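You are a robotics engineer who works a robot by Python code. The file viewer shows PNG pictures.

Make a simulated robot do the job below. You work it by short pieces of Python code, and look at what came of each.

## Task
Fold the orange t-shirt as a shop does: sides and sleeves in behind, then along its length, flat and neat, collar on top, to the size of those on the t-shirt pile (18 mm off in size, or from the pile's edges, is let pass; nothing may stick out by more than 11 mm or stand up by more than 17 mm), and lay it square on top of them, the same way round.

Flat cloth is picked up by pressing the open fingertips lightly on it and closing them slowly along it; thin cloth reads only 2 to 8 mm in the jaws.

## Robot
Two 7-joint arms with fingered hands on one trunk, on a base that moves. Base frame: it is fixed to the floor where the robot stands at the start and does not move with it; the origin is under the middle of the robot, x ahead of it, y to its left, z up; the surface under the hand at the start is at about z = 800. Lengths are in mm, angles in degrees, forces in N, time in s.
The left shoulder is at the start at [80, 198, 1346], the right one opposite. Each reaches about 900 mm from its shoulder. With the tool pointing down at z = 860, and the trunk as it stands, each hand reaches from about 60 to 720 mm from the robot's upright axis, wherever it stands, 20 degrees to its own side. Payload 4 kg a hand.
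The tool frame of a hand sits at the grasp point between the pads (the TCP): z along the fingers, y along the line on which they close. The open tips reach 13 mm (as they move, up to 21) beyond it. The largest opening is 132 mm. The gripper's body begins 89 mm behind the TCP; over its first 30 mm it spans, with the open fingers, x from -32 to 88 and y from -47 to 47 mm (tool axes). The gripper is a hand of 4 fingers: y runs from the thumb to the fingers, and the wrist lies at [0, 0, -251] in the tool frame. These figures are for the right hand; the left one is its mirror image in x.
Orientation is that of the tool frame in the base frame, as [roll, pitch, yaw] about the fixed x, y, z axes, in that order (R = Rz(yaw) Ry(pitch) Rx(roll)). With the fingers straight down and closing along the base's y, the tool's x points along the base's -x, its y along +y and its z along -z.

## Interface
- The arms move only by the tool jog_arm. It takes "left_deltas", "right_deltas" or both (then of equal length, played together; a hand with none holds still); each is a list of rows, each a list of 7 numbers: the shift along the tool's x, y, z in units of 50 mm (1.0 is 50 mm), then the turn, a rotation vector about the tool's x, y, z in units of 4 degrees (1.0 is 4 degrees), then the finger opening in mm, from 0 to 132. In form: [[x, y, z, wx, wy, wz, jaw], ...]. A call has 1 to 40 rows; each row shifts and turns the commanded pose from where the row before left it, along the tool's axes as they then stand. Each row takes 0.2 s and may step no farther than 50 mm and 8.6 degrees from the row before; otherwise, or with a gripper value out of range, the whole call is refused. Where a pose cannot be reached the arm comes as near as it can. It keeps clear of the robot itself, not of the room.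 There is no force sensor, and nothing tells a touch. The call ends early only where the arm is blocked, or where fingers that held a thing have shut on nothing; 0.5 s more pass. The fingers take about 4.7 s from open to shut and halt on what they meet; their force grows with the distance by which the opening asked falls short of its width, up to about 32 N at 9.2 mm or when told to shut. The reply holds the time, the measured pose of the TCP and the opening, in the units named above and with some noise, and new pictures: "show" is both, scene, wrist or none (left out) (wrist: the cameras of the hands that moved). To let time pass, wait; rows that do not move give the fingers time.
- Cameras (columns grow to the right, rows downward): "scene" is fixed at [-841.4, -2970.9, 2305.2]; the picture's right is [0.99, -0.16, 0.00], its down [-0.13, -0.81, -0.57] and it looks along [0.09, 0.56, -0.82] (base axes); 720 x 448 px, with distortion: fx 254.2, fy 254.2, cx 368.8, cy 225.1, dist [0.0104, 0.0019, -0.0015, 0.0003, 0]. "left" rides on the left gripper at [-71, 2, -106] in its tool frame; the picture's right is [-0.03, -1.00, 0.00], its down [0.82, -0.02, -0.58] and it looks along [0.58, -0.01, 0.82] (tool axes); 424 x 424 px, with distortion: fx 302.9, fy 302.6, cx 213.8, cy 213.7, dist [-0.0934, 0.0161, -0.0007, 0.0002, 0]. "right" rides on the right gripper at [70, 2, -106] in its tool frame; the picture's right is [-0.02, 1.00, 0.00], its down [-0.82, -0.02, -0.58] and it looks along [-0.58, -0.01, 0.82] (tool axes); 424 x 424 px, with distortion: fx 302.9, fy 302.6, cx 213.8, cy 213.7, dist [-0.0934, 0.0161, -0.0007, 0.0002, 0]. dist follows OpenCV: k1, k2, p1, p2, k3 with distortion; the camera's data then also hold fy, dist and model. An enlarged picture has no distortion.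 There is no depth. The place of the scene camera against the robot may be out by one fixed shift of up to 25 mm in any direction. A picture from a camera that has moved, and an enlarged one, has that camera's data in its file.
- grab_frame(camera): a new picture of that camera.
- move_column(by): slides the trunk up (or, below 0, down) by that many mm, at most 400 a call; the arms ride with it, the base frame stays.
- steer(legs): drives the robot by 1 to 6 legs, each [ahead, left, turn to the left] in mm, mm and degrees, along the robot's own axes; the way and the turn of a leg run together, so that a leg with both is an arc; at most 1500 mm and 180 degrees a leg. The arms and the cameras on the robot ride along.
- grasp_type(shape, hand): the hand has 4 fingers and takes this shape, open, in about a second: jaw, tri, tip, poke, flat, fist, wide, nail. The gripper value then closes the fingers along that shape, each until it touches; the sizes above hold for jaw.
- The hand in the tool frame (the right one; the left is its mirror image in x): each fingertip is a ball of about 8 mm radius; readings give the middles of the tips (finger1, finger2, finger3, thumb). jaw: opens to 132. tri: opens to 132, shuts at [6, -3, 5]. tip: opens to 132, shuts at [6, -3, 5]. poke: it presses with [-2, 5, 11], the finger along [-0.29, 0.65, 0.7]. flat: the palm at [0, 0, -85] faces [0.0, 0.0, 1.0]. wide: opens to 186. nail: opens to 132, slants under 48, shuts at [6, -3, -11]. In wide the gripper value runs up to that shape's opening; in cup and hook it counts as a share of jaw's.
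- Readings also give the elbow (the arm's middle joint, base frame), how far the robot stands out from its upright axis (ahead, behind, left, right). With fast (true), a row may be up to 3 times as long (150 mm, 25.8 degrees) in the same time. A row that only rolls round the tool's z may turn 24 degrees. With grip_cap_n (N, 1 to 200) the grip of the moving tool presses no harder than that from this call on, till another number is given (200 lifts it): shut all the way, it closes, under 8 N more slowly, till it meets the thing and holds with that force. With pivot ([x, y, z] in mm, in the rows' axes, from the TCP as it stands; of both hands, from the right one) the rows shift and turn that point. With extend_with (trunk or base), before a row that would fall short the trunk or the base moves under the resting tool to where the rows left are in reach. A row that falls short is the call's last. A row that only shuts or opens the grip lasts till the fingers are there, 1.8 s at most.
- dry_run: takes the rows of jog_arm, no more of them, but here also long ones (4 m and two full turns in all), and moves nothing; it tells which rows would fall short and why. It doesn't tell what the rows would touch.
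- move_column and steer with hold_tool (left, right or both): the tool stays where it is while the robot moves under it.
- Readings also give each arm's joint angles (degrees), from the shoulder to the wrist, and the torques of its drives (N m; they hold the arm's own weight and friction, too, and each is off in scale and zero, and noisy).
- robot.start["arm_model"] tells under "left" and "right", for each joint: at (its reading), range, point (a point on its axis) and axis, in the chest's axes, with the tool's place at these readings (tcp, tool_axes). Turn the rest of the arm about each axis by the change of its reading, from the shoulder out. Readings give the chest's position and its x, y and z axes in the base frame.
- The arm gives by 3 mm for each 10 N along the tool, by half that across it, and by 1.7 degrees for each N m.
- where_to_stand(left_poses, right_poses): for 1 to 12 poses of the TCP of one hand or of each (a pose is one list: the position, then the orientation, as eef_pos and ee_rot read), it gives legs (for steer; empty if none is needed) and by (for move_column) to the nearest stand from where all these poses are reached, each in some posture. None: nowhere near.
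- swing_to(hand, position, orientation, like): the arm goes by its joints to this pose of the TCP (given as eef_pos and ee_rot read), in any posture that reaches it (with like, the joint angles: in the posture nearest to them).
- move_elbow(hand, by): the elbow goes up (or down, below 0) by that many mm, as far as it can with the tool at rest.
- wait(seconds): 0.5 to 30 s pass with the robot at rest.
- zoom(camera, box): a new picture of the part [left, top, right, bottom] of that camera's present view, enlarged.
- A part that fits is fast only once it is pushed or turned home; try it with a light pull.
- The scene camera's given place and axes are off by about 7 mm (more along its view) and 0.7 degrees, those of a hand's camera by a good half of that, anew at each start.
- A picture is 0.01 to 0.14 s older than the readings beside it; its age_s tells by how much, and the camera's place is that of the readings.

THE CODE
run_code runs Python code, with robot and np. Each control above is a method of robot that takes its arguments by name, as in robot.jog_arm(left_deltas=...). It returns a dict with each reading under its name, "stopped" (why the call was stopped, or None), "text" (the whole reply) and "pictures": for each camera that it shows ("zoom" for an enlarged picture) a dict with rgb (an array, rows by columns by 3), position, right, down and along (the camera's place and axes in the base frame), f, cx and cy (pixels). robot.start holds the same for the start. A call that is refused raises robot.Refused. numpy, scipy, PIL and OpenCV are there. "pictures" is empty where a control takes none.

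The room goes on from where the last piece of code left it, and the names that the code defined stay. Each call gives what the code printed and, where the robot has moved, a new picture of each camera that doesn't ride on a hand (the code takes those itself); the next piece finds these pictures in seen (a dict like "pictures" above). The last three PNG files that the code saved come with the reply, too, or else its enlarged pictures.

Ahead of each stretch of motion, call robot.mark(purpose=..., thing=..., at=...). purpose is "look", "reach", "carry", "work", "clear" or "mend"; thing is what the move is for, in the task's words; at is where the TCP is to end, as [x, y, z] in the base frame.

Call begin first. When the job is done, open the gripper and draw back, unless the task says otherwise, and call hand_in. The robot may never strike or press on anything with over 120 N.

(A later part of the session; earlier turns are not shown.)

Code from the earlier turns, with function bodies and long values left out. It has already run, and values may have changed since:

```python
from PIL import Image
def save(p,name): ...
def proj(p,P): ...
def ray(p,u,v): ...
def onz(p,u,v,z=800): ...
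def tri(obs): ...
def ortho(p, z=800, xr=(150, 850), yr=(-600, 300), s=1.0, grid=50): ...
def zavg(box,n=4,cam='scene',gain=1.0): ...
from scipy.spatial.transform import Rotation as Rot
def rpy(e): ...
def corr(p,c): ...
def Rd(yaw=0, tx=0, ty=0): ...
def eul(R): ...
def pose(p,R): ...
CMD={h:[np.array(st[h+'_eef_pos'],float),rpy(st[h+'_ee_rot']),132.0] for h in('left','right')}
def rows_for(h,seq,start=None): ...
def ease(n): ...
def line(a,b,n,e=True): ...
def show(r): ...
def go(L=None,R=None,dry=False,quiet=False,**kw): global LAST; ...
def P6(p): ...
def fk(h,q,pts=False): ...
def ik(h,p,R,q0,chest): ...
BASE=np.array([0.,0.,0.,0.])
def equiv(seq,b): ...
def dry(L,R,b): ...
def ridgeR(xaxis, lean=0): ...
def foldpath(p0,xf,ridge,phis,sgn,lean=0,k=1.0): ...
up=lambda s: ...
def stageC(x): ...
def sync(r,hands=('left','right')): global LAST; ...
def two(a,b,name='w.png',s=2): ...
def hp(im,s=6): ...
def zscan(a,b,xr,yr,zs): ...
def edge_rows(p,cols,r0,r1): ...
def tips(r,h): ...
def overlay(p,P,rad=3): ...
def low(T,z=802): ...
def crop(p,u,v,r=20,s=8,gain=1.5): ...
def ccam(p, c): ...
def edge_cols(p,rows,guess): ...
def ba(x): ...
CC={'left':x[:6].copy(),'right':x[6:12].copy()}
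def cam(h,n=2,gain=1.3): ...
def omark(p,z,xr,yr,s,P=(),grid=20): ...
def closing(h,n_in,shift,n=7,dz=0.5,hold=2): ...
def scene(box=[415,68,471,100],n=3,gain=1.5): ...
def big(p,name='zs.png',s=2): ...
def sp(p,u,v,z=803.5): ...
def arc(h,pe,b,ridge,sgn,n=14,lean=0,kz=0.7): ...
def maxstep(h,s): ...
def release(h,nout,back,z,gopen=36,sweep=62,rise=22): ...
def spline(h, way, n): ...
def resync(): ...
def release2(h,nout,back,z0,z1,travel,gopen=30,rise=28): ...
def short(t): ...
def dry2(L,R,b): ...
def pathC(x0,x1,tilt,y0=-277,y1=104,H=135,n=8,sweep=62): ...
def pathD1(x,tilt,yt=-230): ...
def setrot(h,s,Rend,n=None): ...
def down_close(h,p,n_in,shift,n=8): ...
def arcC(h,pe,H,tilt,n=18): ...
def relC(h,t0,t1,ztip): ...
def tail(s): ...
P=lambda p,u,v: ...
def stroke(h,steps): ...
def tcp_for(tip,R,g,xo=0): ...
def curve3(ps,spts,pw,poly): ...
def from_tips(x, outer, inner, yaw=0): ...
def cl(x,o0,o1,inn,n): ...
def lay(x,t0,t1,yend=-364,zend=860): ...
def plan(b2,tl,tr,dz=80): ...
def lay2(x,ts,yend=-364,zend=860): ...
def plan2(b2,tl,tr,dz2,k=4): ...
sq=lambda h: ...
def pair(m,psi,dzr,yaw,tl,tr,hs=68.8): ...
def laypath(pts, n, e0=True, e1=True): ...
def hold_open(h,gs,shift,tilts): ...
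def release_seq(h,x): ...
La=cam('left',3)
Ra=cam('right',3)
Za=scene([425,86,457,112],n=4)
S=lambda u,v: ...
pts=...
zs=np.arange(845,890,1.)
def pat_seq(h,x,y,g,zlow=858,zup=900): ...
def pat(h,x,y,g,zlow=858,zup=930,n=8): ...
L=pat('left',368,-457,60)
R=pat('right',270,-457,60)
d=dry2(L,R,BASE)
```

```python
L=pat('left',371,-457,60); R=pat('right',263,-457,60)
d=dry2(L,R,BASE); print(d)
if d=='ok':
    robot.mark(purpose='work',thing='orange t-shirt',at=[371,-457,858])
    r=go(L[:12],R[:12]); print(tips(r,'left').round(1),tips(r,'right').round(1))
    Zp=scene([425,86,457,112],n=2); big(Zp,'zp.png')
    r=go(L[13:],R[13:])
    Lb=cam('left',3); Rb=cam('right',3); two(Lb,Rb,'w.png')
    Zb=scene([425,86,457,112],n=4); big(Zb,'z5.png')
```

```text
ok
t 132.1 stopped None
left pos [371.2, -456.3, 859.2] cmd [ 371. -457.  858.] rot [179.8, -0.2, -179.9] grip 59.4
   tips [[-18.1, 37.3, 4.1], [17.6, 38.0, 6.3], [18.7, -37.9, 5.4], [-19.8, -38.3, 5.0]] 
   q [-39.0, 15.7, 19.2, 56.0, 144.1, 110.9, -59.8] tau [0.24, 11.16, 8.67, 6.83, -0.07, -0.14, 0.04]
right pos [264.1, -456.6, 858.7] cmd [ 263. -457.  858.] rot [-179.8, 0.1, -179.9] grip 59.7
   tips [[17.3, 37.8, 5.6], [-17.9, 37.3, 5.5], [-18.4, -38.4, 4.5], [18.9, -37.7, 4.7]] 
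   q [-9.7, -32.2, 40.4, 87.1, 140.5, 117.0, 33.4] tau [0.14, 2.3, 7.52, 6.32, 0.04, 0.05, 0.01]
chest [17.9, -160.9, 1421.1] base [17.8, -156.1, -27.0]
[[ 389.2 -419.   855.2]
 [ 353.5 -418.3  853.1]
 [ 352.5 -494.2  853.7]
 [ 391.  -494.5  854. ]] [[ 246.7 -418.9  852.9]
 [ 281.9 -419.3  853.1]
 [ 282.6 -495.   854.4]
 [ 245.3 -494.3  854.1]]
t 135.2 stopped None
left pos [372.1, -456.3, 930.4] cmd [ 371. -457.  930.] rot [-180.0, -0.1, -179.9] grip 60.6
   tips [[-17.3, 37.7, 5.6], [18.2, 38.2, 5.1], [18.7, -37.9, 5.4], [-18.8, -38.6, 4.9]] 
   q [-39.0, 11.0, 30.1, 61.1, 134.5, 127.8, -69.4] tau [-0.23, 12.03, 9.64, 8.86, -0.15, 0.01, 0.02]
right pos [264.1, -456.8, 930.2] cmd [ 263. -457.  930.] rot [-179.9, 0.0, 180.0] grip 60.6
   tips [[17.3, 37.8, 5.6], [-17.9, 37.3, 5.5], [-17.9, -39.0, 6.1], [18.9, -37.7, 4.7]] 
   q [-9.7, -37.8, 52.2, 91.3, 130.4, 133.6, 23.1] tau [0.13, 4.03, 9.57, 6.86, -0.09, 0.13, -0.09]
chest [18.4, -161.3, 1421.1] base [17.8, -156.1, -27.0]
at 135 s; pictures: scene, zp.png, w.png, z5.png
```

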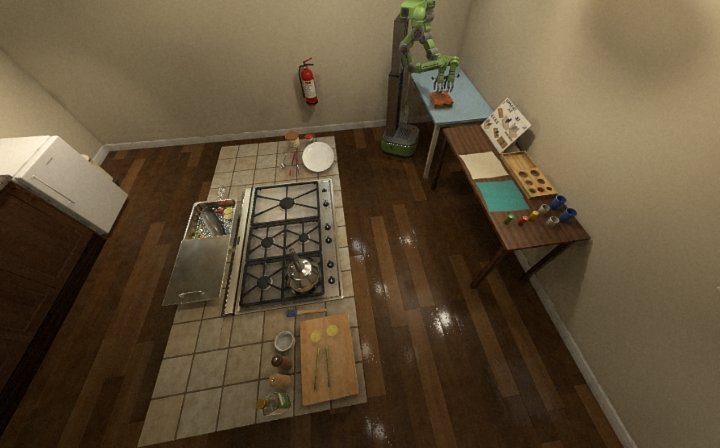

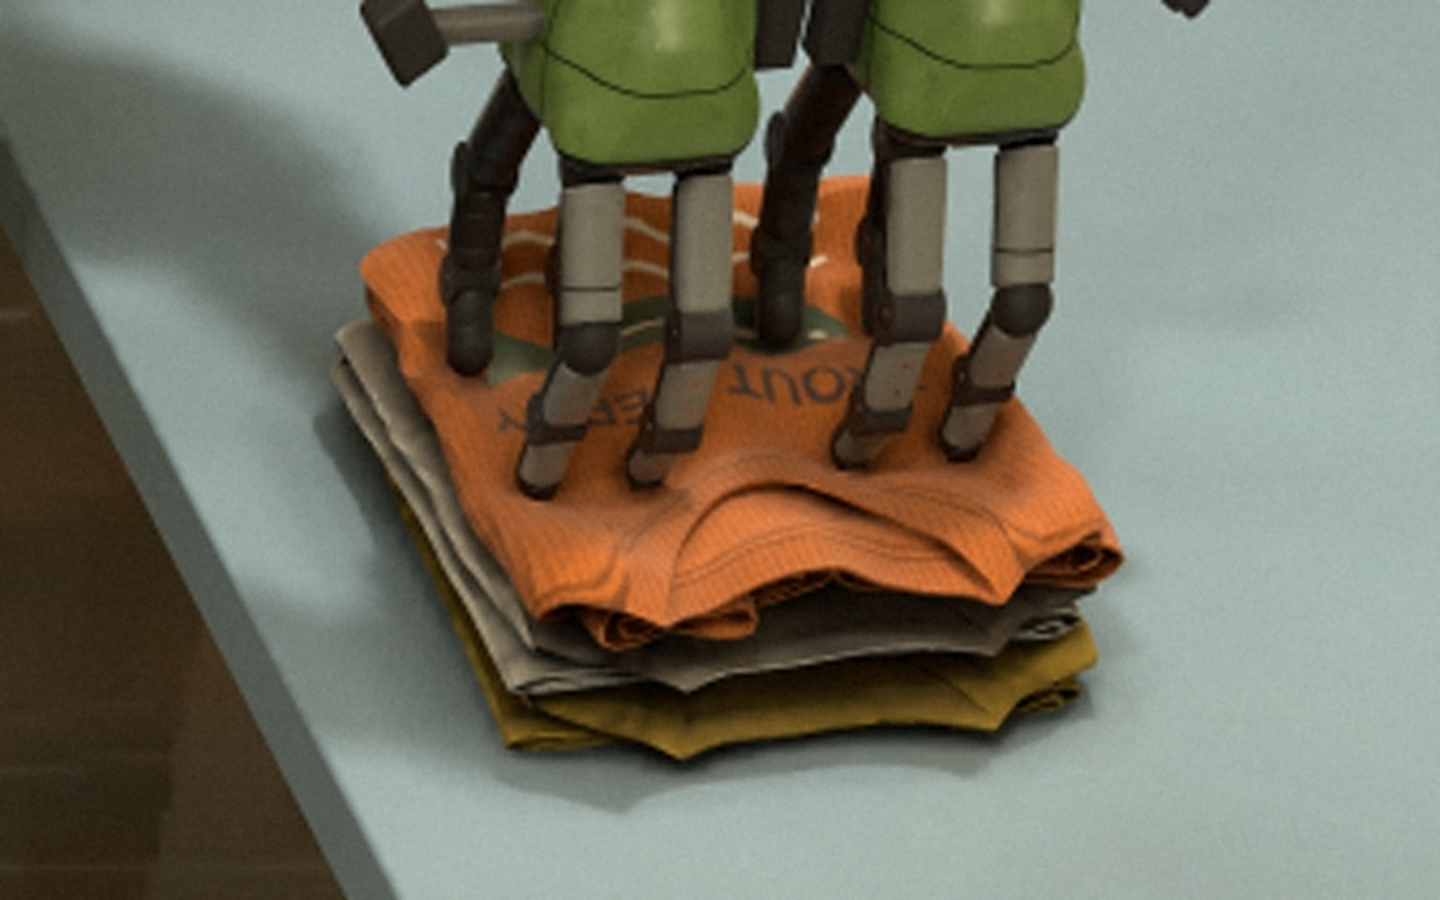

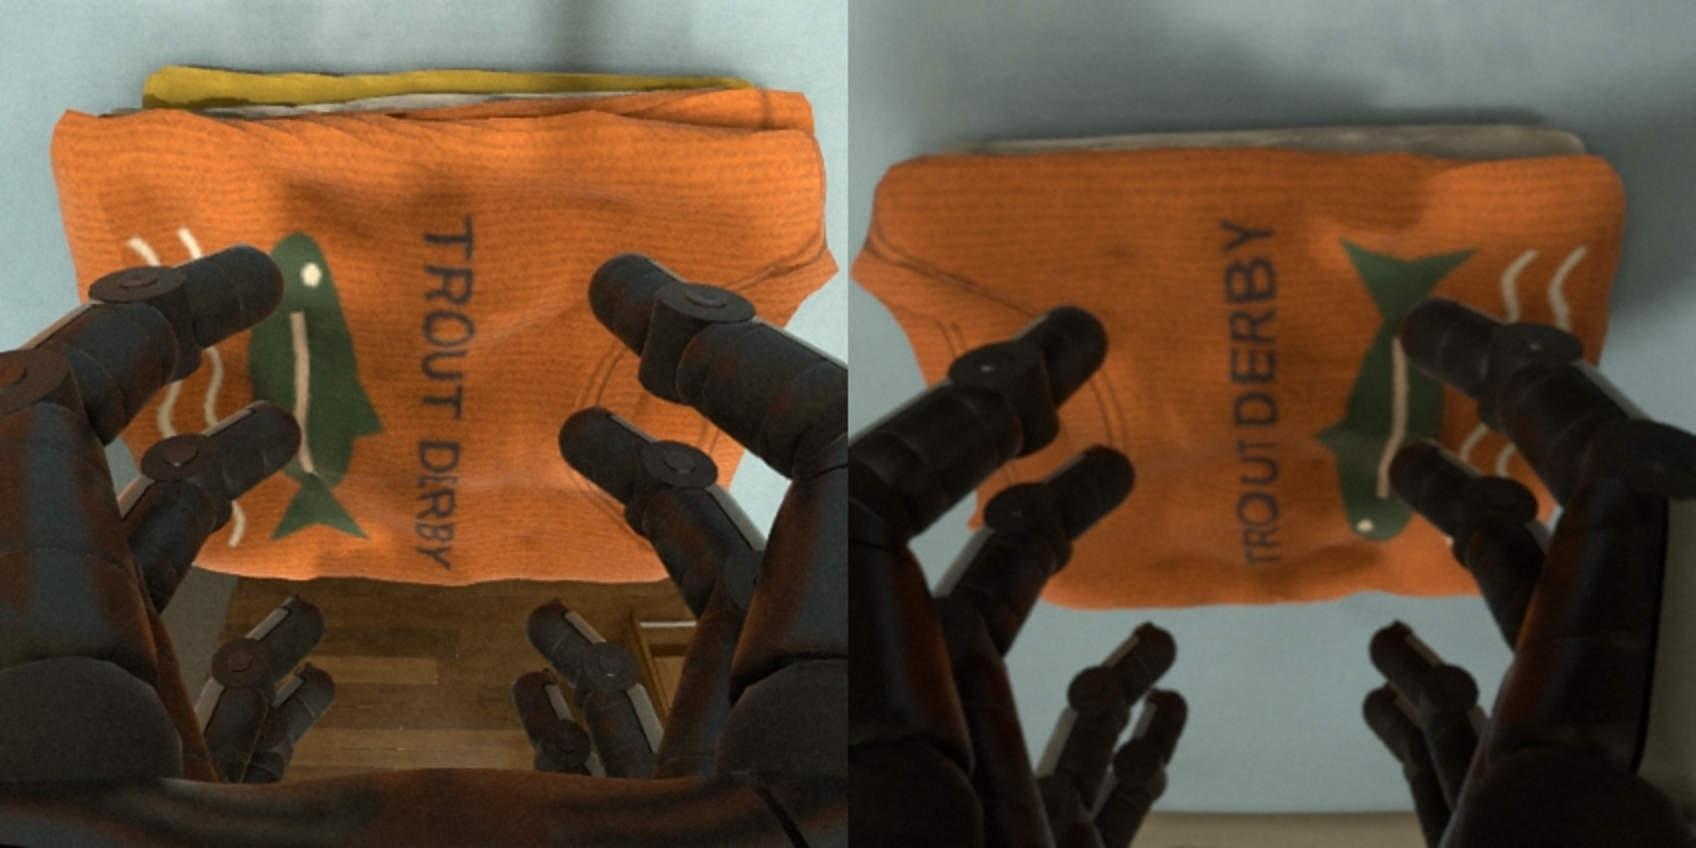

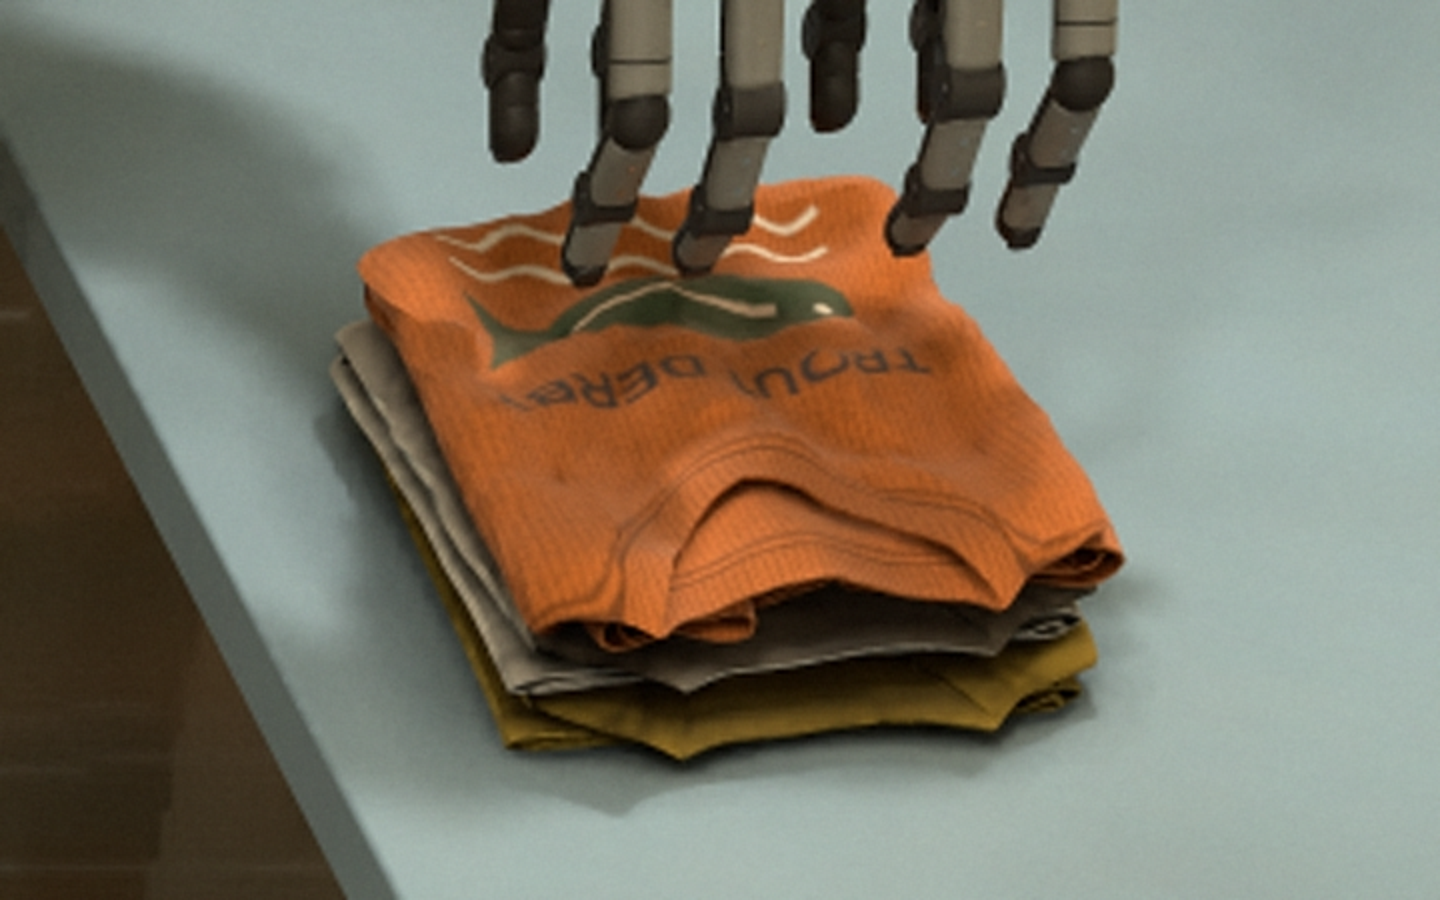

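```python
S=lambda u,v:(Zb,u/2,v/2)
pts=[('fold far corner',[S(893,200),P(Lb,68,110)]),('fold near corner',[S(363,265),P(Rb,1605,158)]),('near neck',[S(662,640),P(Rb,852,268)]),('far neck',[S(1006,610),P(Lb,838,268)]),('near sh',[S(537,633),P(Rb,893,165)]),('far sh',[S(1108,525),P(Lb,812,135)]),('far hem',[S(1123,560),P(Lb,803,93)]),
('fish eye',[S(822,309),P(Lb,311,273),P(Rb,1365,526)]),('fin',[P(Lb,384,431),P(Rb,1315,437)]),('tail1',[P(Lb,366,538),P(Rb,1339,239)]),('tail2',[P(Lb,272,539),P(Rb,1478,250)]),('stripe a',[P(Lb,297,313),P(Rb,1383,496)]),('stripe b',[P(Lb,309,471),P(Rb,1398,340)]),
('wave1 near',[S(437,236),P(Rb,1583,250)]),('wave2 near',[P(Lb,233,545),P(Rb,1533,253)]),('wave1 far',[S(815,208),P(Lb,133,240)]),('wave2 far',[S(825,249),P(Lb,184,230)]),('Y',[P(Lb,435,558),P(Rb,1250,236)]),('T',[P(Lb,447,238),P(Rb,1264,556)]),('T2',[P(Lb,441,405),P(Rb,1258,441)]),('D',[P(Lb,438,452),P(Rb,1257,406)]),('U',[P(Lb,443,365),P(Rb,1260,472)]),('collar apex',[P(Lb,566,452),P(Rb,1128,448),S(765,435)])]
for name,obs in pts:
    X,res=tri(obs); print(name,X.round(1),np.round(res,1))
zs=np.arange(848,880,1.)
for x in range(400,230,-20):
    print(x,[ '%d(%.1f)'%zscan(Lb,Rb,(x-18,x+18),(y-18,y+18),zs) for y in range(-360,-580,-25)])
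Lz=ccam(zavg([0,0,424,212],2,'left',1.3),CC['left']) if False else None
Zc=scene([434,98,456,112],n=5,gain=1.9); big(Zc,'z9.png')
Image.fromarray(np.hstack([ortho(p,855,(190,450),(-630,-310),2.4,20) for p in (Lb,Rb)])).save('o.png')
```

```text
fold far corner [ 413.7 -353.9  857.5] [0.1 0.1]
fold near corner [ 225.6 -358.2  853.9] [1.7 1.7]
near neck [ 254.7 -595.7  852.4] [2.5 2.5]
far neck [ 372.3 -593.7  851.6] [0.7 0.7]
near sh [ 223.1 -572.8  845.5] [1. 1.]
far sh [ 414.2 -564.2  859.7] [1.2 1.2]
far hem [ 423.3 -564.6  847.3] [0.5 0.5]
fish eye [ 366.5 -419.6  858.6] [0.4 0.4 0.4]
fin [ 312.8 -441.8  868.2] [0. 0.]
tail1 [ 247.3 -433.7  856.3] [1.2 1.2]
tail2 [ 249.6 -393.2  860.4] [0.1 0.1]
stripe a [ 351.5 -413.3  856.5] [0.2 0.2]
stripe b [ 282.8 -412.3  854.7] [1.3 1.3]
wave1 near [ 249.2 -362.5  863.7] [0.7 0.7]
wave2 near [ 249.3 -377.5  864.1] [0.2 0.2]
wave1 far [ 379.2 -368.6  865.6] [0.5 0.5]
wave2 far [ 380.  -381.8  858.5] [0.5 0.5]
Y [ 243.4 -461.7  863.6] [0.4 0.4]
T [ 379.4 -461.5  862.1] [0.5 0.5]
T2 [ 319.4 -461.9  861.1] [0.2 0.2]
D [ 301.5 -461.4  865.1] [0.2 0.2]
U [ 335.  -461.9  860. ] [0.1 0.1]
collar apex [ 312.7 -507.4  871.6] [4.6 1.2 4.6]
400 ['878(0.1)', '860(0.1)', '855(0.3)', '858(0.3)', '872(0.3)', '873(0.3)', '869(0.2)', '876(0.3)', '848(0.1)']
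380 ['849(0.2)', '860(0.3)', '858(0.4)', '859(0.4)', '863(0.6)', '855(0.3)', '856(0.2)', '877(0.1)', '857(0.1)']
360 ['849(0.1)', '848(0.2)', '858(0.5)', '859(0.5)', '864(0.5)', '866(0.3)', '875(0.1)', '861(0.1)', '867(0.2)']
340 ['849(0.2)', '857(0.3)', '856(0.6)', '861(0.8)', '865(0.4)', '866(0.2)', '877(0.2)', '865(0.2)', '874(0.1)']
320 ['861(0.1)', '854(0.5)', '855(0.8)', '865(0.5)', '853(0.5)', '849(0.3)', '858(0.1)', '872(0.2)', '858(0.1)']
300 ['868(0.2)', '865(0.1)', '863(0.6)', '865(0.6)', '867(0.6)', '865(0.4)', '862(0.1)', '871(0.1)', '858(0.2)']
280 ['848(0.3)', '848(0.1)', '858(0.2)', '859(0.7)', '862(0.4)', '848(0.4)', '875(0.2)', '869(0.1)', '866(0.1)']
260 ['866(0.1)', '859(0.5)', '855(0.3)', '857(0.8)', '873(0.5)', '848(0.4)', '869(0.1)', '876(0.2)', '861(0.3)']
240 ['866(0.2)', '860(0.5)', '857(0.5)', '857(0.7)', '860(0.4)', '853(0.3)', '858(0.4)', '863(0.1)', '855(0.1)']
at 135 s; pictures: z9.png, o.png
```

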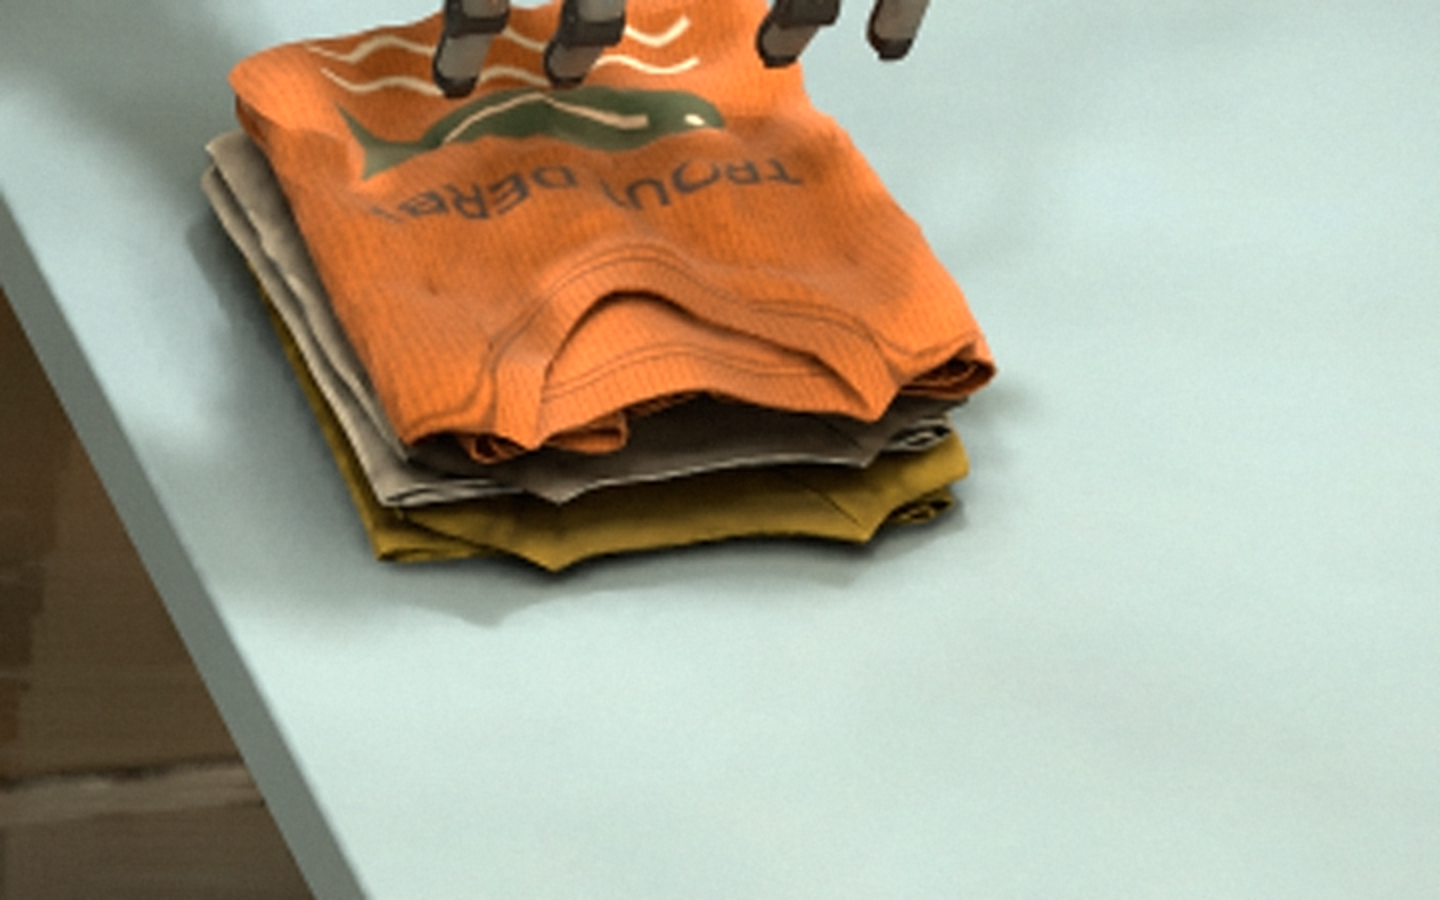

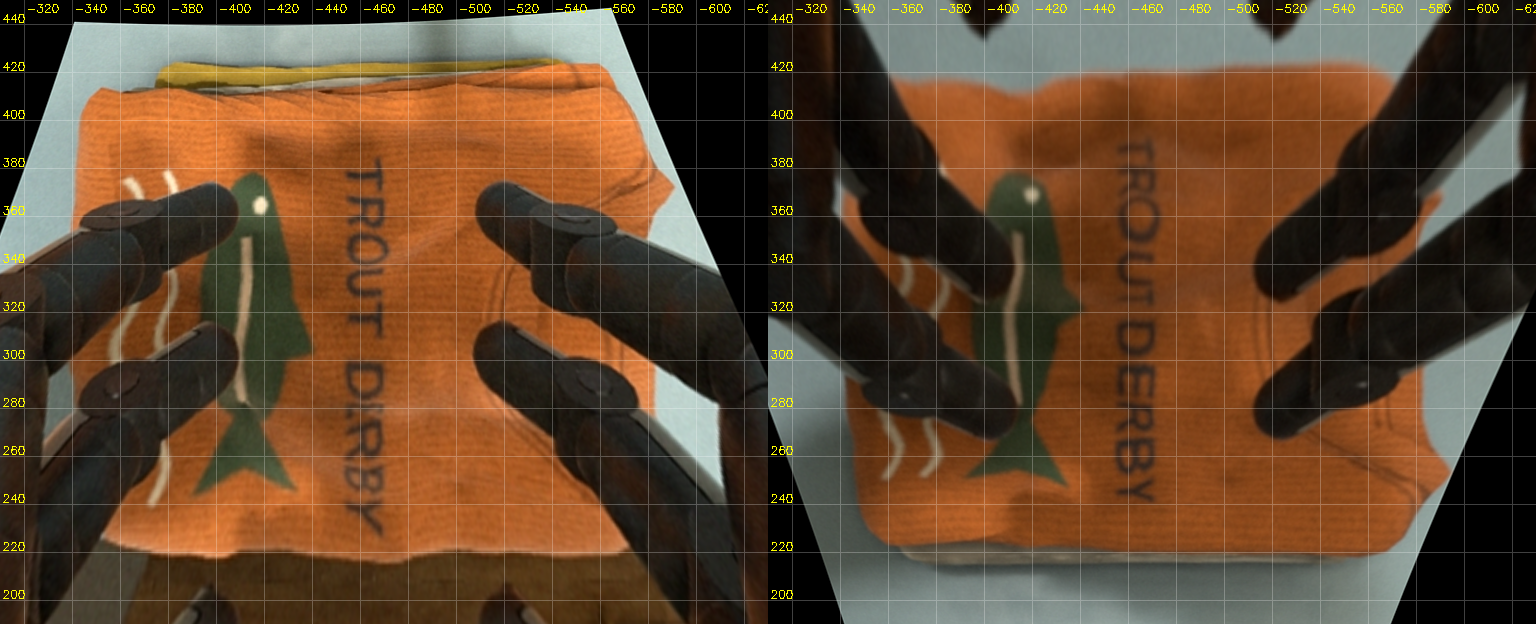

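```python
for name,(u,v) in [('roll',(400,237)),('roll',(450,226)),('roll',(520,213)),('roll',(560,206)),('roll',(650,193)),('roll',(760,183)),('roll',(820,177)),('roll',(865,177))]:
    o,d=ray(Zb,u/2,v/2); print(name,[(o+d*(y-o[1])/d[1]).round(0) for y in (-347,-355)])
for name,(u,v) in [('stripe mid',(672,283))]:
    o,d=ray(Zb,u/2,v/2); print(name,[(o+d*(y-o[1])/d[1]).round(0) for y in (-413,)])
for name,(u,v),y in [('collar apex',(765,435),-509),('front neck edge',(768,480),-531),('back neck seam',(800,535),-560),('back neck edge',(830,580),-578)]:
    o,d=ray(Zb,u/2,v/2); print(name,(o+d*(y-o[1])/d[1]).round(0))
for name,(u,v) in [('far edge',(950,300)),('far edge',(1000,355)),('far edge',(1050,420)),('far edge',(1085,470))]:
    o,d=ray(Zb,u/2,v/2); print(name,[(o+d*(x-o[0])/d[0]).round(0) for x in (405,412)])
# far edge height from the right camera's outline
for u,v in [(1100,608),(1200,605),(1300,598),(1400,594),(1470,596)]:
    p,a,b=P(Rb,u,v); o,d=ray(p,a,b); print('far outline',[(o+d*(x-o[0])/d[0]).round(0) for x in (403,411)])
for u,v in [(250,578),(350,578),(450,586),(550,581),(650,582)]:
    p,a,b=P(Lb,u,v); o,d=ray(p,a,b); print('near outline',[(o+d*(x-o[0])/d[0]).round(0) for x in (226,234)])
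```

```text
roll [array([ 243., -347.,  856.]), array([ 240., -355.,  860.])]
roll [array([ 260., -347.,  858.]), array([ 257., -355.,  863.])]
roll [array([ 284., -347.,  861.]), array([ 281., -355.,  865.])]
roll [array([ 298., -347.,  862.]), array([ 295., -355.,  866.])]
roll [array([ 329., -347.,  863.]), array([ 326., -355.,  868.])]
roll [array([ 368., -347.,  864.]), array([ 364., -355.,  868.])]
roll [array([ 389., -347.,  864.]), array([ 385., -355.,  868.])]
roll [array([ 405., -347.,  862.]), array([ 401., -355.,  867.])]
stripe mid [array([ 315., -413.,  868.])]
collar apex [ 316. -509.  868.]
front neck edge [ 310. -531.  866.]
back neck seam [ 312. -560.  863.]
back neck edge [ 318. -578.  858.]
far edge [array([ 405., -433.,  866.]), array([ 412., -419.,  857.])]
far edge [array([ 405., -479.,  871.]), array([ 412., -465.,  863.])]
far edge [array([ 405., -526.,  875.]), array([ 412., -512.,  867.])]
far edge [array([ 405., -559.,  876.]), array([ 412., -545.,  868.])]
far outline [array([ 403., -535.,  871.]), array([ 411., -538.,  864.])]
far outline [array([ 403., -491.,  869.]), array([ 411., -492.,  863.])]
far outline [array([ 403., -447.,  866.]), array([ 411., -447.,  859.])]
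far outline [array([ 403., -403.,  864.]), array([ 411., -401.,  858.])]
far outline [array([ 403., -372.,  866.]), array([ 411., -369.,  860.])]
near outline [array([ 226., -380.,  862.]), array([ 234., -383.,  869.])]
near outline [array([ 226., -425.,  861.]), array([ 234., -426.,  867.])]
near outline [array([ 226., -469.,  864.]), array([ 234., -469.,  871.])]
near outline [array([ 226., -514.,  861.]), array([ 234., -512.,  868.])]
near outline [array([ 226., -560.,  862.]), array([ 234., -556.,  868.])]
at 135 s; pictures: none, as the robot has not moved
```

```python
def pats(h,spots,g=60,zlow=858):
    R=Rd(0); p=CMD[h][0].copy(); s=[]
    for k,(x,y) in enumerate(spots):
        q=np.array([x,y,892.]); n=max(3,int(np.ceil(np.linalg.norm((q-p)[:2])/28)))
        n=spots_n[k]
        for i in range(1,n+1):
            f=i/n; e=3*f*f-2*f**3; a=p+(q-p)*e
            a[2]=p[2]+(q[2]-p[2])*f+(9*np.sin(np.pi*f) if k else 0)
            s.append([a,R,g])
        for z in (875,zlow+3,zlow,zlow+12,892): s.append([np.array([x,y,z],float),R,g])
        p=q
    for z in (912,925,930): s.append([np.array([p[0],p[1],z]),R,g])
    return s
spots_n=[4,3,5]
L=pats('left',[(331,-397),(386,-397),(386,-500)]); R=pats('right',[(221,-397),(277,-397),(277,-500)])
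print(len(L),dry2(L,R,BASE))
```

```text
30 ok
at 135 s; pictures: scene
```

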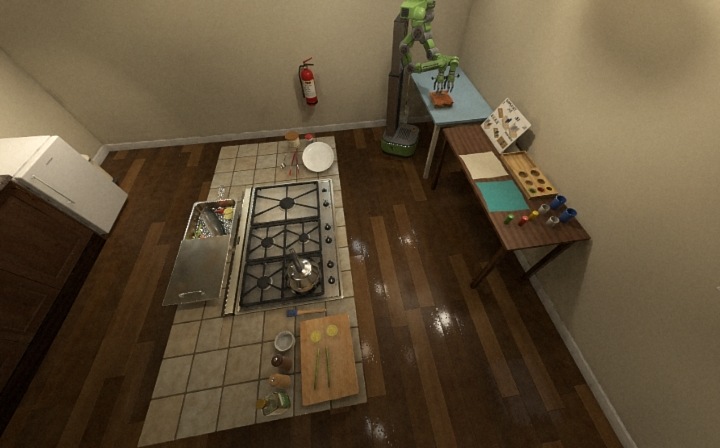

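```python
robot.mark(purpose='work',thing='orange t-shirt',at=[386,-500,858])
r=go(L,R)
Lc=cam('left',3); Rc=cam('right',3); two(Lc,Rc,'w.png')
Zc=scene([425,86,457,112],n=4); big(Zc,'z5.png')
Image.fromarray(np.hstack([ortho(p,855,(190,450),(-630,-310),2.4,20) for p in (Lc,Rc)])).save('o.png')
```

```text
t 141.7 stopped None
left pos [386.8, -499.9, 930.2] cmd [ 386. -500.  930.] rot [-180.0, 0.0, -179.9] grip 60.0
   tips [[-17.3, 37.7, 5.6], [18.2, 38.2, 5.1], [18.7, -37.9, 5.4], [-18.9, -37.3, 5.4]] 
   q [-39.5, 23.5, 23.2, 50.9, 138.8, 120.4, -64.5] tau [-0.17, 14.73, 9.92, 7.84, -0.06, 0.08, 0.0]
right pos [277.8, -499.6, 930.1] cmd [ 277. -500.  930.] rot [-179.8, 0.0, 180.0] grip 60.3
   tips [[17.3, 37.8, 5.6], [-17.9, 37.3, 5.5], [-17.7, -37.5, 5.2], [18.9, -37.7, 4.7]] 
   q [-2.8, -31.2, 50.3, 87.4, 129.4, 135.0, 15.3] tau [0.11, 5.69, 9.83, 6.65, -0.03, 0.12, -0.07]
chest [18.6, -161.7, 1421.1] base [17.8, -156.1, -27.0]
at 142 s; pictures: scene, w.png, z5.png, o.png
```

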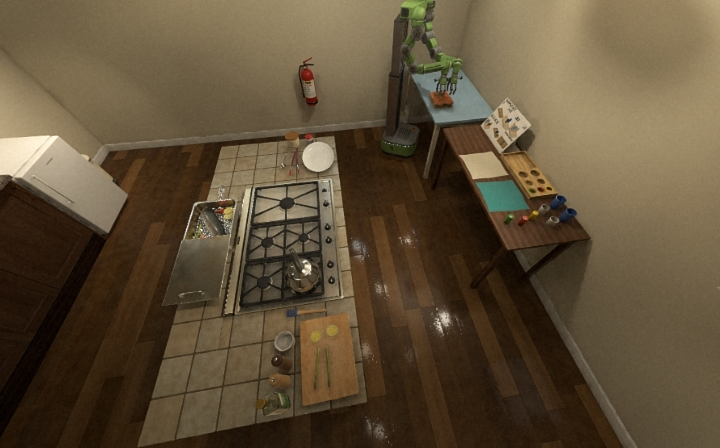

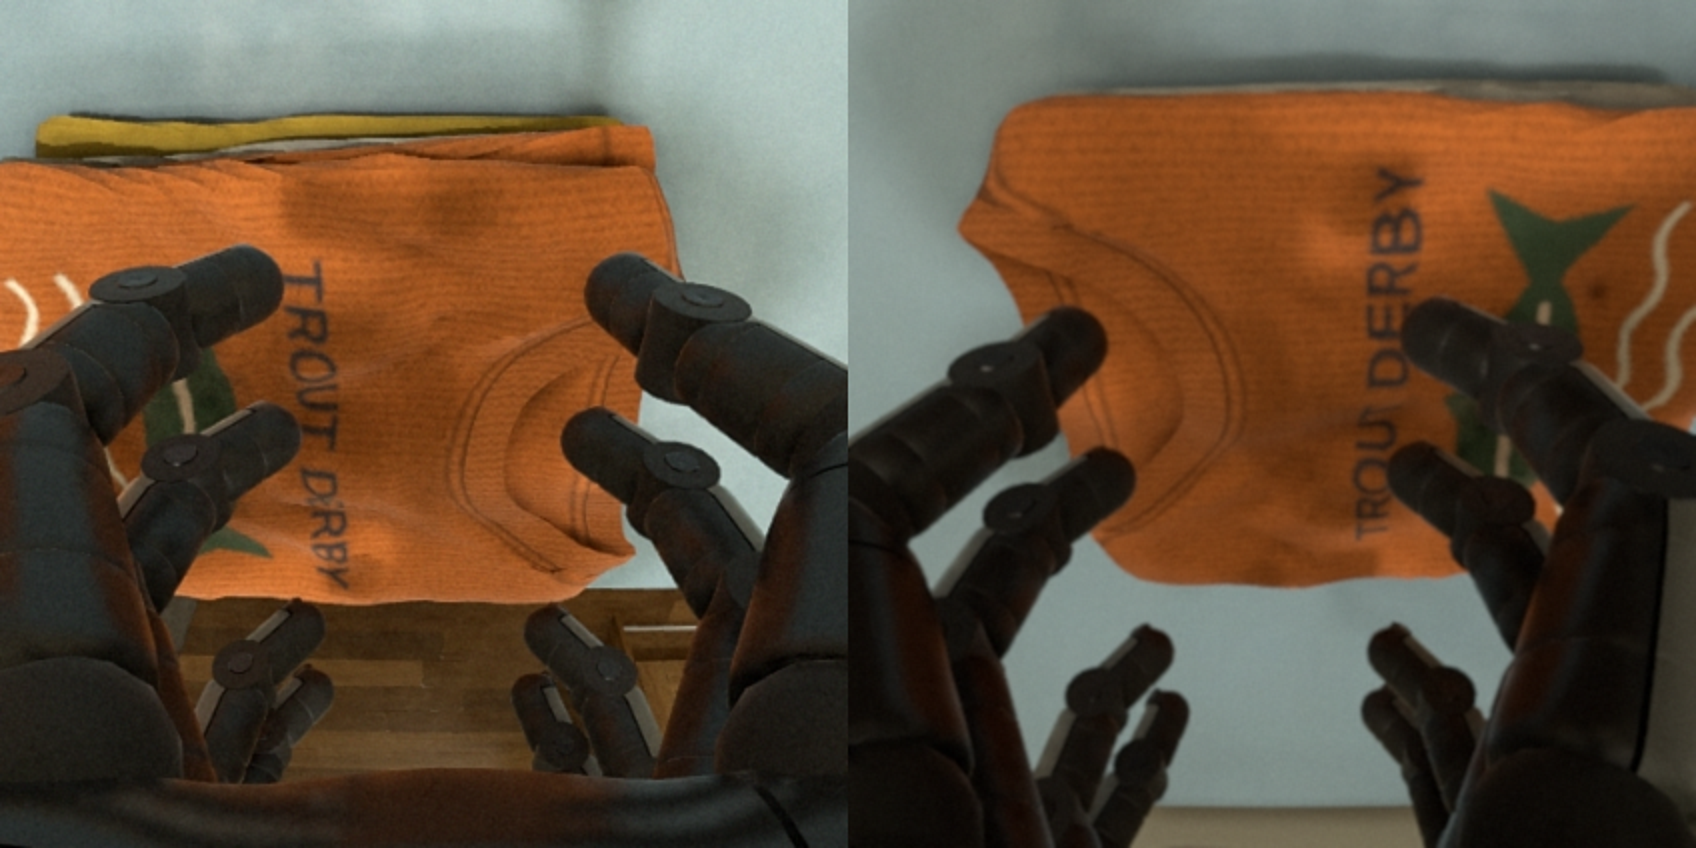

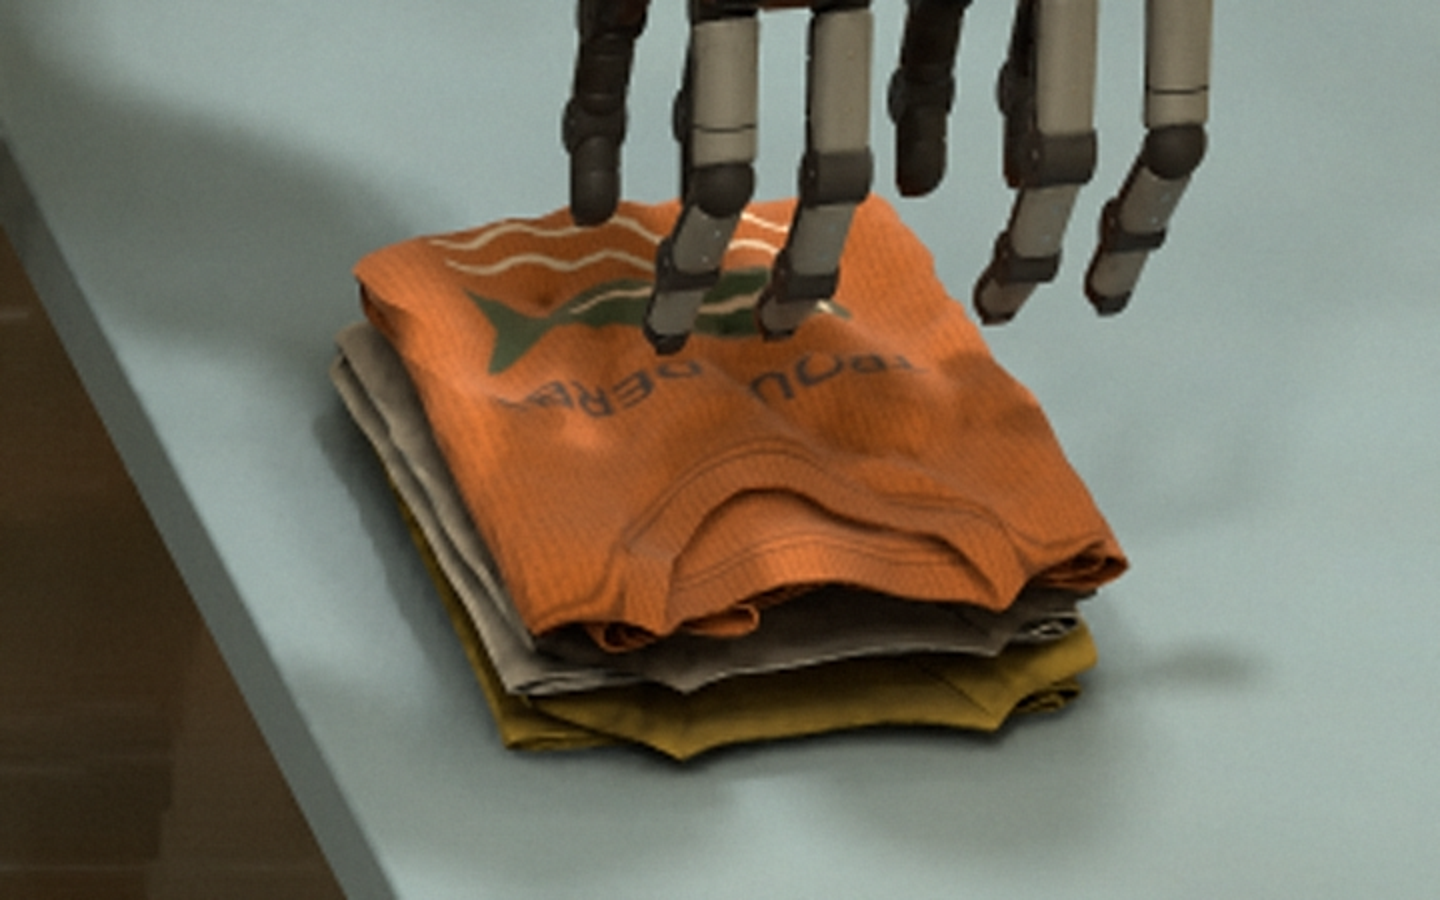

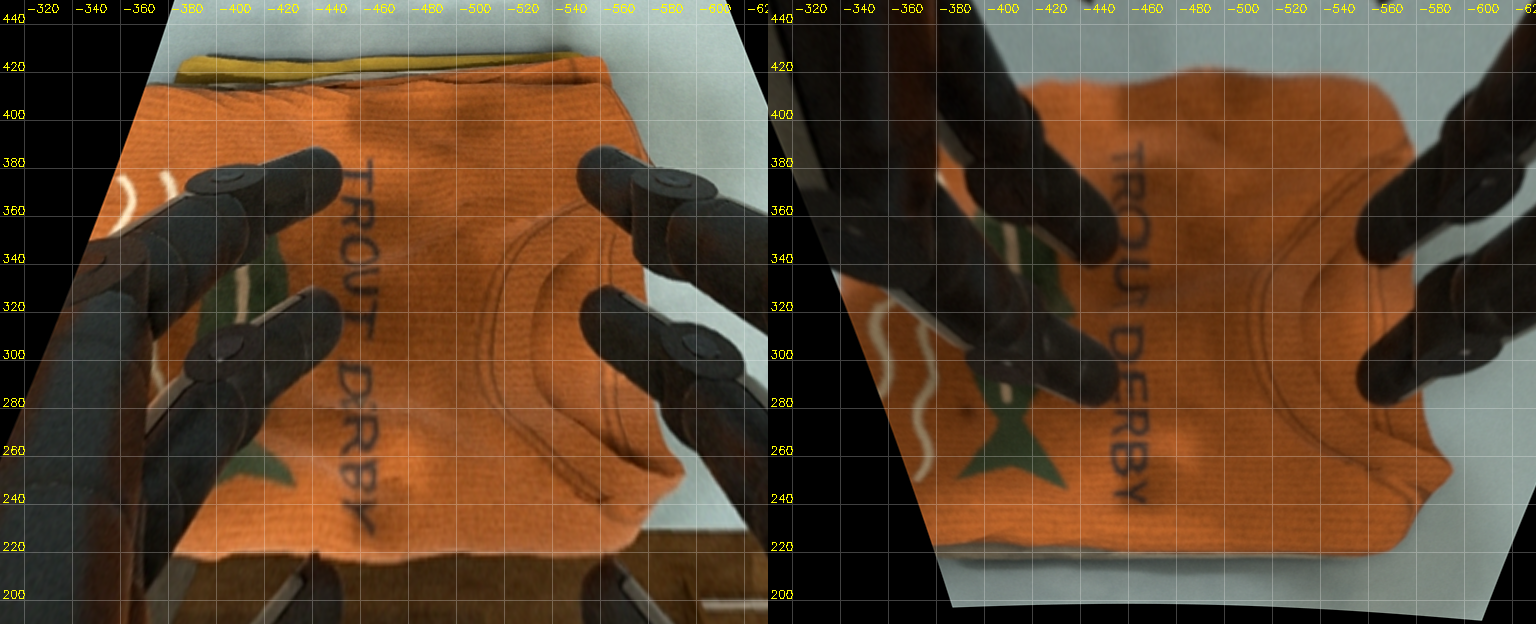

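```python
S=lambda u,v:(Zc,u/2,v/2)
pts=[('near neck',[S(662,637),P(Rc,959,230),P(Lc,636,553)]),('near sh',[S(535,637),P(Rc,1012,108)]),('far sh',[S(1108,537),P(Lc,648,167)]),('far hem',[S(1129,566),P(Lc,650,127)]),
('tail1',[P(Lc,272,556),P(Rc,1489,188),S(493,374)]),('tail2',[S(466,291),P(Rc,1636,205)]),('wave2 near',[S(447,262),P(Rc,1686,205)]),('Y',[P(Lc,333,578),P(Rc,1401,185)]),('T',[P(Lc,296,283),P(Rc,1374,528)]),('T2',[P(Lc,318,438),P(Rc,1377,412)]),('D',[P(Lc,318,483),P(Rc,1388,375)]),('collar apex',[P(Lc,447,450),P(Rc,1246,405)]),('neck front',[P(Lc,504,452),P(Rc,1184,412)])]
for name,obs in pts:
    X,res=tri(obs); print(name,X.round(1),np.round(res,1))
for name,(u,v) in [('roll',(400,241)),('roll',(450,230)),('roll',(520,216)),('roll',(560,210)),('roll',(660,201)),('roll',(770,198)),('roll',(875,195))]:
    o,d=ray(Zc,u/2,v/2); print(name,[(o+d*(y-o[1])/d[1]).round(0) for y in (-345,-353)])
L=spline('left',[(0.3,np.array([388,-480,1000.]),Rd(0),82),(0.65,np.array([392,-390,1050.]),Rd(0),108),(1,np.array([395,-300,1060.]),Rd(0),132)],14)
R=spline('right',[(0.3,np.array([262,-500,1000.]),Rd(0),82),(0.65,np.array([205,-495,1050.]),Rd(0),108),(1,np.array([150,-490,1060.]),Rd(0),132)],14)
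print(dry2(L,R,BASE))
```

```text
near neck [ 255.  -595.6  855.1] [1.7 1.  1.3]
near sh [ 222.7 -573.5  844.7] [0.7 0.7]
far sh [ 416.1 -563.2  855.1] [0.9 0.9]
far hem [ 425.6 -564.8  845.3] [0.7 0.7]
tail1 [ 248.  -433.8  854.7] [0.5 1.5 1.6]
tail2 [ 250.8 -391.1  860. ] [1.3 1.3]
wave2 near [ 249.  -376.9  862.5] [0.4 0.4]
Y [ 243.5 -461.4  862.9] [0.1 0.1]
T [ 378.6 -458.8  860.8] [0.6 0.6]
T2 [ 320.1 -461.9  862.7] [1. 1.]
D [ 302.4 -460.7  867.3] [0.5 0.5]
collar apex [ 315.8 -508.1  863.1] [0.2 0.2]
neck front [ 316.9 -529.1  865.2] [0.5 0.5]
roll [array([ 244., -345.,  853.]), array([ 241., -353.,  858.])]
roll [array([ 261., -345.,  856.]), array([ 258., -353.,  860.])]
roll [array([ 285., -345.,  858.]), array([ 282., -353.,  863.])]
roll [array([ 299., -345.,  859.]), array([ 296., -353.,  864.])]
roll [array([ 334., -345.,  859.]), array([ 331., -353.,  864.])]
roll [array([ 373., -345.,  857.]), array([ 370., -353.,  861.])]
roll [array([ 411., -345.,  855.]), array([ 407., -353.,  859.])]
r[12, 13, 14] the arm would meet the robot's b 12.0/0.0
at 142 s; pictures: scene
```

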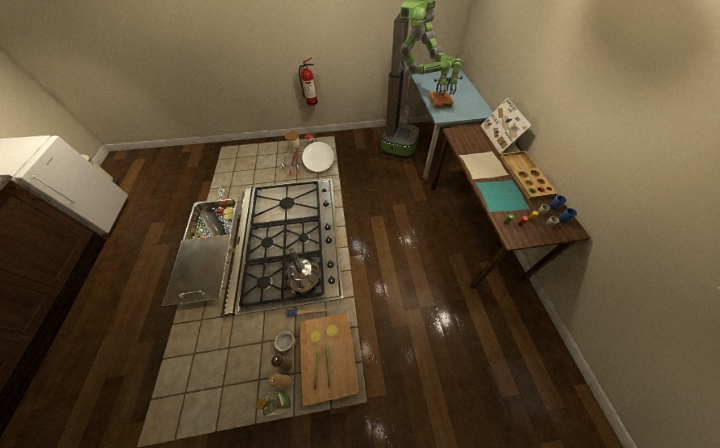

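```python
def tuck(tx=0,ty=0):
    R=Rd(0,tx=tx,ty=ty); g=22
    def T(x,z): # TCP for the inner -y tip at (x,-556,z)
        return np.array([x,-556,z])-R@np.array([18,-(8+g/2),5.])
    s=spline('left',[(0.45,(CMD['left'][0]+T(440,915))/2+[8,0,2],R,42),(0.75,T(440,890),R,27),(1,T(440,850),R,g)],9)
    s+= [[T(x,z),R,g] for x,z in [(437,846.5),(432,846),(427,846),(423.5,846),(423.5,846),(430,847),(438,856),(440,880),(438,908),(432,925)]]
    return s
Rw=spline('right',[(0.3,np.array([265,-502,990.]),Rd(0),82),(0.65,np.array([220,-515,1035.]),Rd(0),108),(1,np.array([180,-530,1045.]),Rd(0),132)],19)
for tx,ty in [(0,0),(-8,0),(-15,0)]:
    L=tuck(tx,ty); print(tx,ty,L[12][0].round(0),dry2(L,Rw,BASE))
print(Rd(0)@np.array([18,-19,5.]))
```

```text
0 0 [ 442. -537.  851.] l[8, 9] the arm is stretched 18.0/0.0 | r[14, 15, 16, 17, 18, 19] the arm would meet the robot's b 7.0/0.0
-8 0 [ 442. -536.  848.] r[14, 15, 16, 17, 18, 19] the arm would meet the robot's b 7.0/0.0
-15 0 [ 442. -536.  846.] l[9] joint 5 at its end (1 is at the  9.0/0.0 | r[14, 15, 16, 17, 18, 19] the arm would meet the robot's b 7.0/0.0
[-18. -19.  -5.]
at 142 s; pictures: scene
```

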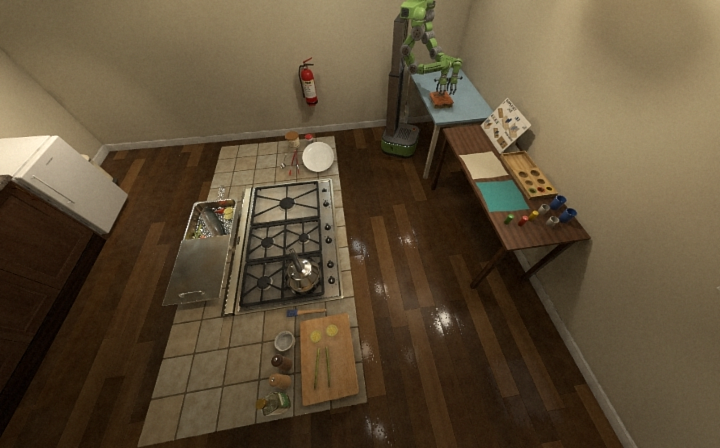

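```python
print(Rd(0,ty=5)[:,2])
for end in [(240,-530,1050),(220,-560,1050),(215,-590,1050)]:
    e=np.array(end,float); p=CMD['right'][0]
    Rw=spline('right',[(0.3,p+(e-p)*[.15,.15,.5],Rd(0),82),(0.65,p+(e-p)*[.65,.65,.92],Rd(0),108),(1,e,Rd(0),132)],19)
    print(end,dry2(tuck(-8,0),Rw,BASE))
for tx,ty in [(-4,0),(-5,0),(-3,3),(-3,-3),(0,5),(0,-5),(-4,4),(-4,-4)]:
    L=tuck(tx,ty); print(tx,ty,L[12][0].round(0),dry2(L,Rw,BASE))
```

```text
[-0.08715574  0.         -0.9961947 ]
(240, -530, 1050) ok
(220, -560, 1050) r[13, 14, 15, 16, 17, 18, 19] the arm would meet the robot's b 6.0/0.0
(215, -590, 1050) r[11, 12, 13, 14, 15, 16, 17, 18, 19] the arm would meet the robot's b 11.0/0.0
-4 0 [ 442. -537.  850.] l[9] the arm is stretched 9.0/0.0 | r[11, 12, 13, 14, 15, 16, 17, 18, 19] the arm would meet the robot's b 11.0/0.0
-5 0 [ 442. -537.  849.] l[10] joint 5 at its end (1 is at the  5.0/0.0 | r[11, 12, 13, 14, 15, 16, 17, 18, 19] the arm would meet the robot's b 11.0/0.0
-3 3 [ 442. -537.  849.] l[8, 9] joint 5 at its end (1 is at the  11.0/0.0 | r[11, 12, 13, 14, 15, 16, 17, 18, 19] the arm would meet the robot's b 11.0/0.0
-3 -3 [ 441. -537.  851.] l[10, 18, 19] the arm is stretched 5.0/0.0 | r[11, 12, 13, 14, 15, 16, 17, 18, 19] the arm would meet the robot's b 11.0/0.0
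0 5 [ 442. -537.  849.] l[7, 8, 9] the arm is stretched 17.0/0.0 | r[11, 12, 13, 14, 15, 16, 17, 18, 19] the arm would meet the robot's b 11.0/0.0
0 -5 [ 441. -537.  853.] l[9] the arm is stretched 15.0/0.0 | r[11, 12, 13, 14, 15, 16, 17, 18, 19] the arm would meet the robot's b 11.0/0.0
-4 4 [ 442. -537.  848.] l[8, 9] joint 5 at its end (1 is at the  8.0/0.0 | r[11, 12, 13, 14, 15, 16, 17, 18, 19] the arm would meet the robot's b 11.0/0.0
-4 -4 [ 441. -537.  851.] r[11, 12, 13, 14, 15, 16, 17, 18, 19] the arm would meet the robot's b 11.0/0.0
at 142 s; pictures: scene
```

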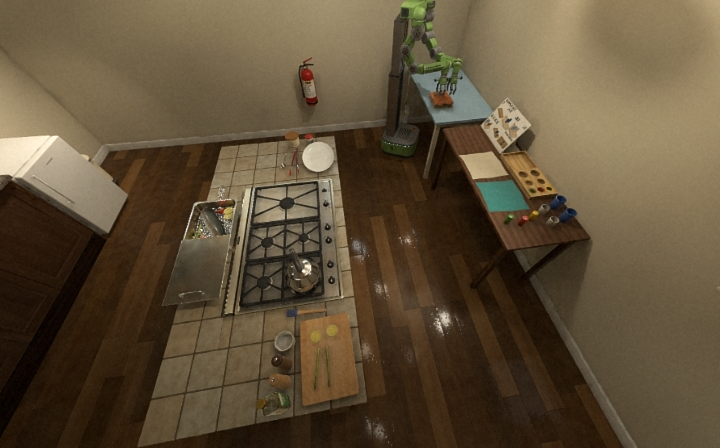

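```python
def tuck(yaw,tx,ty=0,y=-551):
    R=Rot.from_euler('z',yaw,degrees=True).as_matrix()@Rd(0,tx=tx,ty=ty); g=24
    def T(x,z): return np.array([x,y,z])-R@np.array([18,-(8+g/2),5.])
    s=spline('left',[(0.45,(CMD['left'][0]+T(439,915))/2+[8,0,2],R,43),(0.75,T(439,890),R,28),(1,T(439,851),R,g)],9)
    s+= [[T(x,z),R,g] for x,z in [(437,847),(432,846.5),(427,846.5),(423,846.5),(423,846.5),(430,847.5),(437,856),(439,880),(434,908),(420,925)]]
    return s
e=np.array((240,-530,1050.)); p=CMD['right'][0]
Rw=spline('right',[(0.3,p+(e-p)*[.15,.15,.5],Rd(0),82),(0.65,p+(e-p)*[.65,.65,.92],Rd(0),108),(1,e,Rd(0),132)],19)
for yaw,tx,ty in [(-6,-8,0),(-8,-9,0),(-10,-10,0),(-12,-12,0),(-8,-8,-2)]:
    L=tuck(yaw,tx,ty); q,Q,g=L[12]
    print(yaw,tx,ty,dry2(L,Rw,BASE),[(q+Q@np.array([a,b,5.])).round(0) for a,b in [(18,-20),(18,20),(-18,20)]])
```

```text
-6 -8 0 ok [array([ 423., -551.,  846.]), array([ 427., -512.,  841.]), array([ 463., -515.,  841.])]
-8 -9 0 ok [array([ 423., -551.,  846.]), array([ 428., -512.,  840.]), array([ 464., -517.,  840.])]
-10 -10 0 ok [array([ 423., -551.,  846.]), array([ 430., -512.,  840.]), array([ 465., -518.,  840.])]
-12 -12 0 l[9] joint 5 at its end (1 is at the  9.0/0.0 [array([ 423., -551.,  846.]), array([ 431., -513.,  838.]), array([ 466., -520.,  838.])]
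-8 -8 -2 ok [array([ 423., -551.,  846.]), array([ 429., -512.,  841.]), array([ 464., -517.,  842.])]
at 142 s; pictures: scene
```

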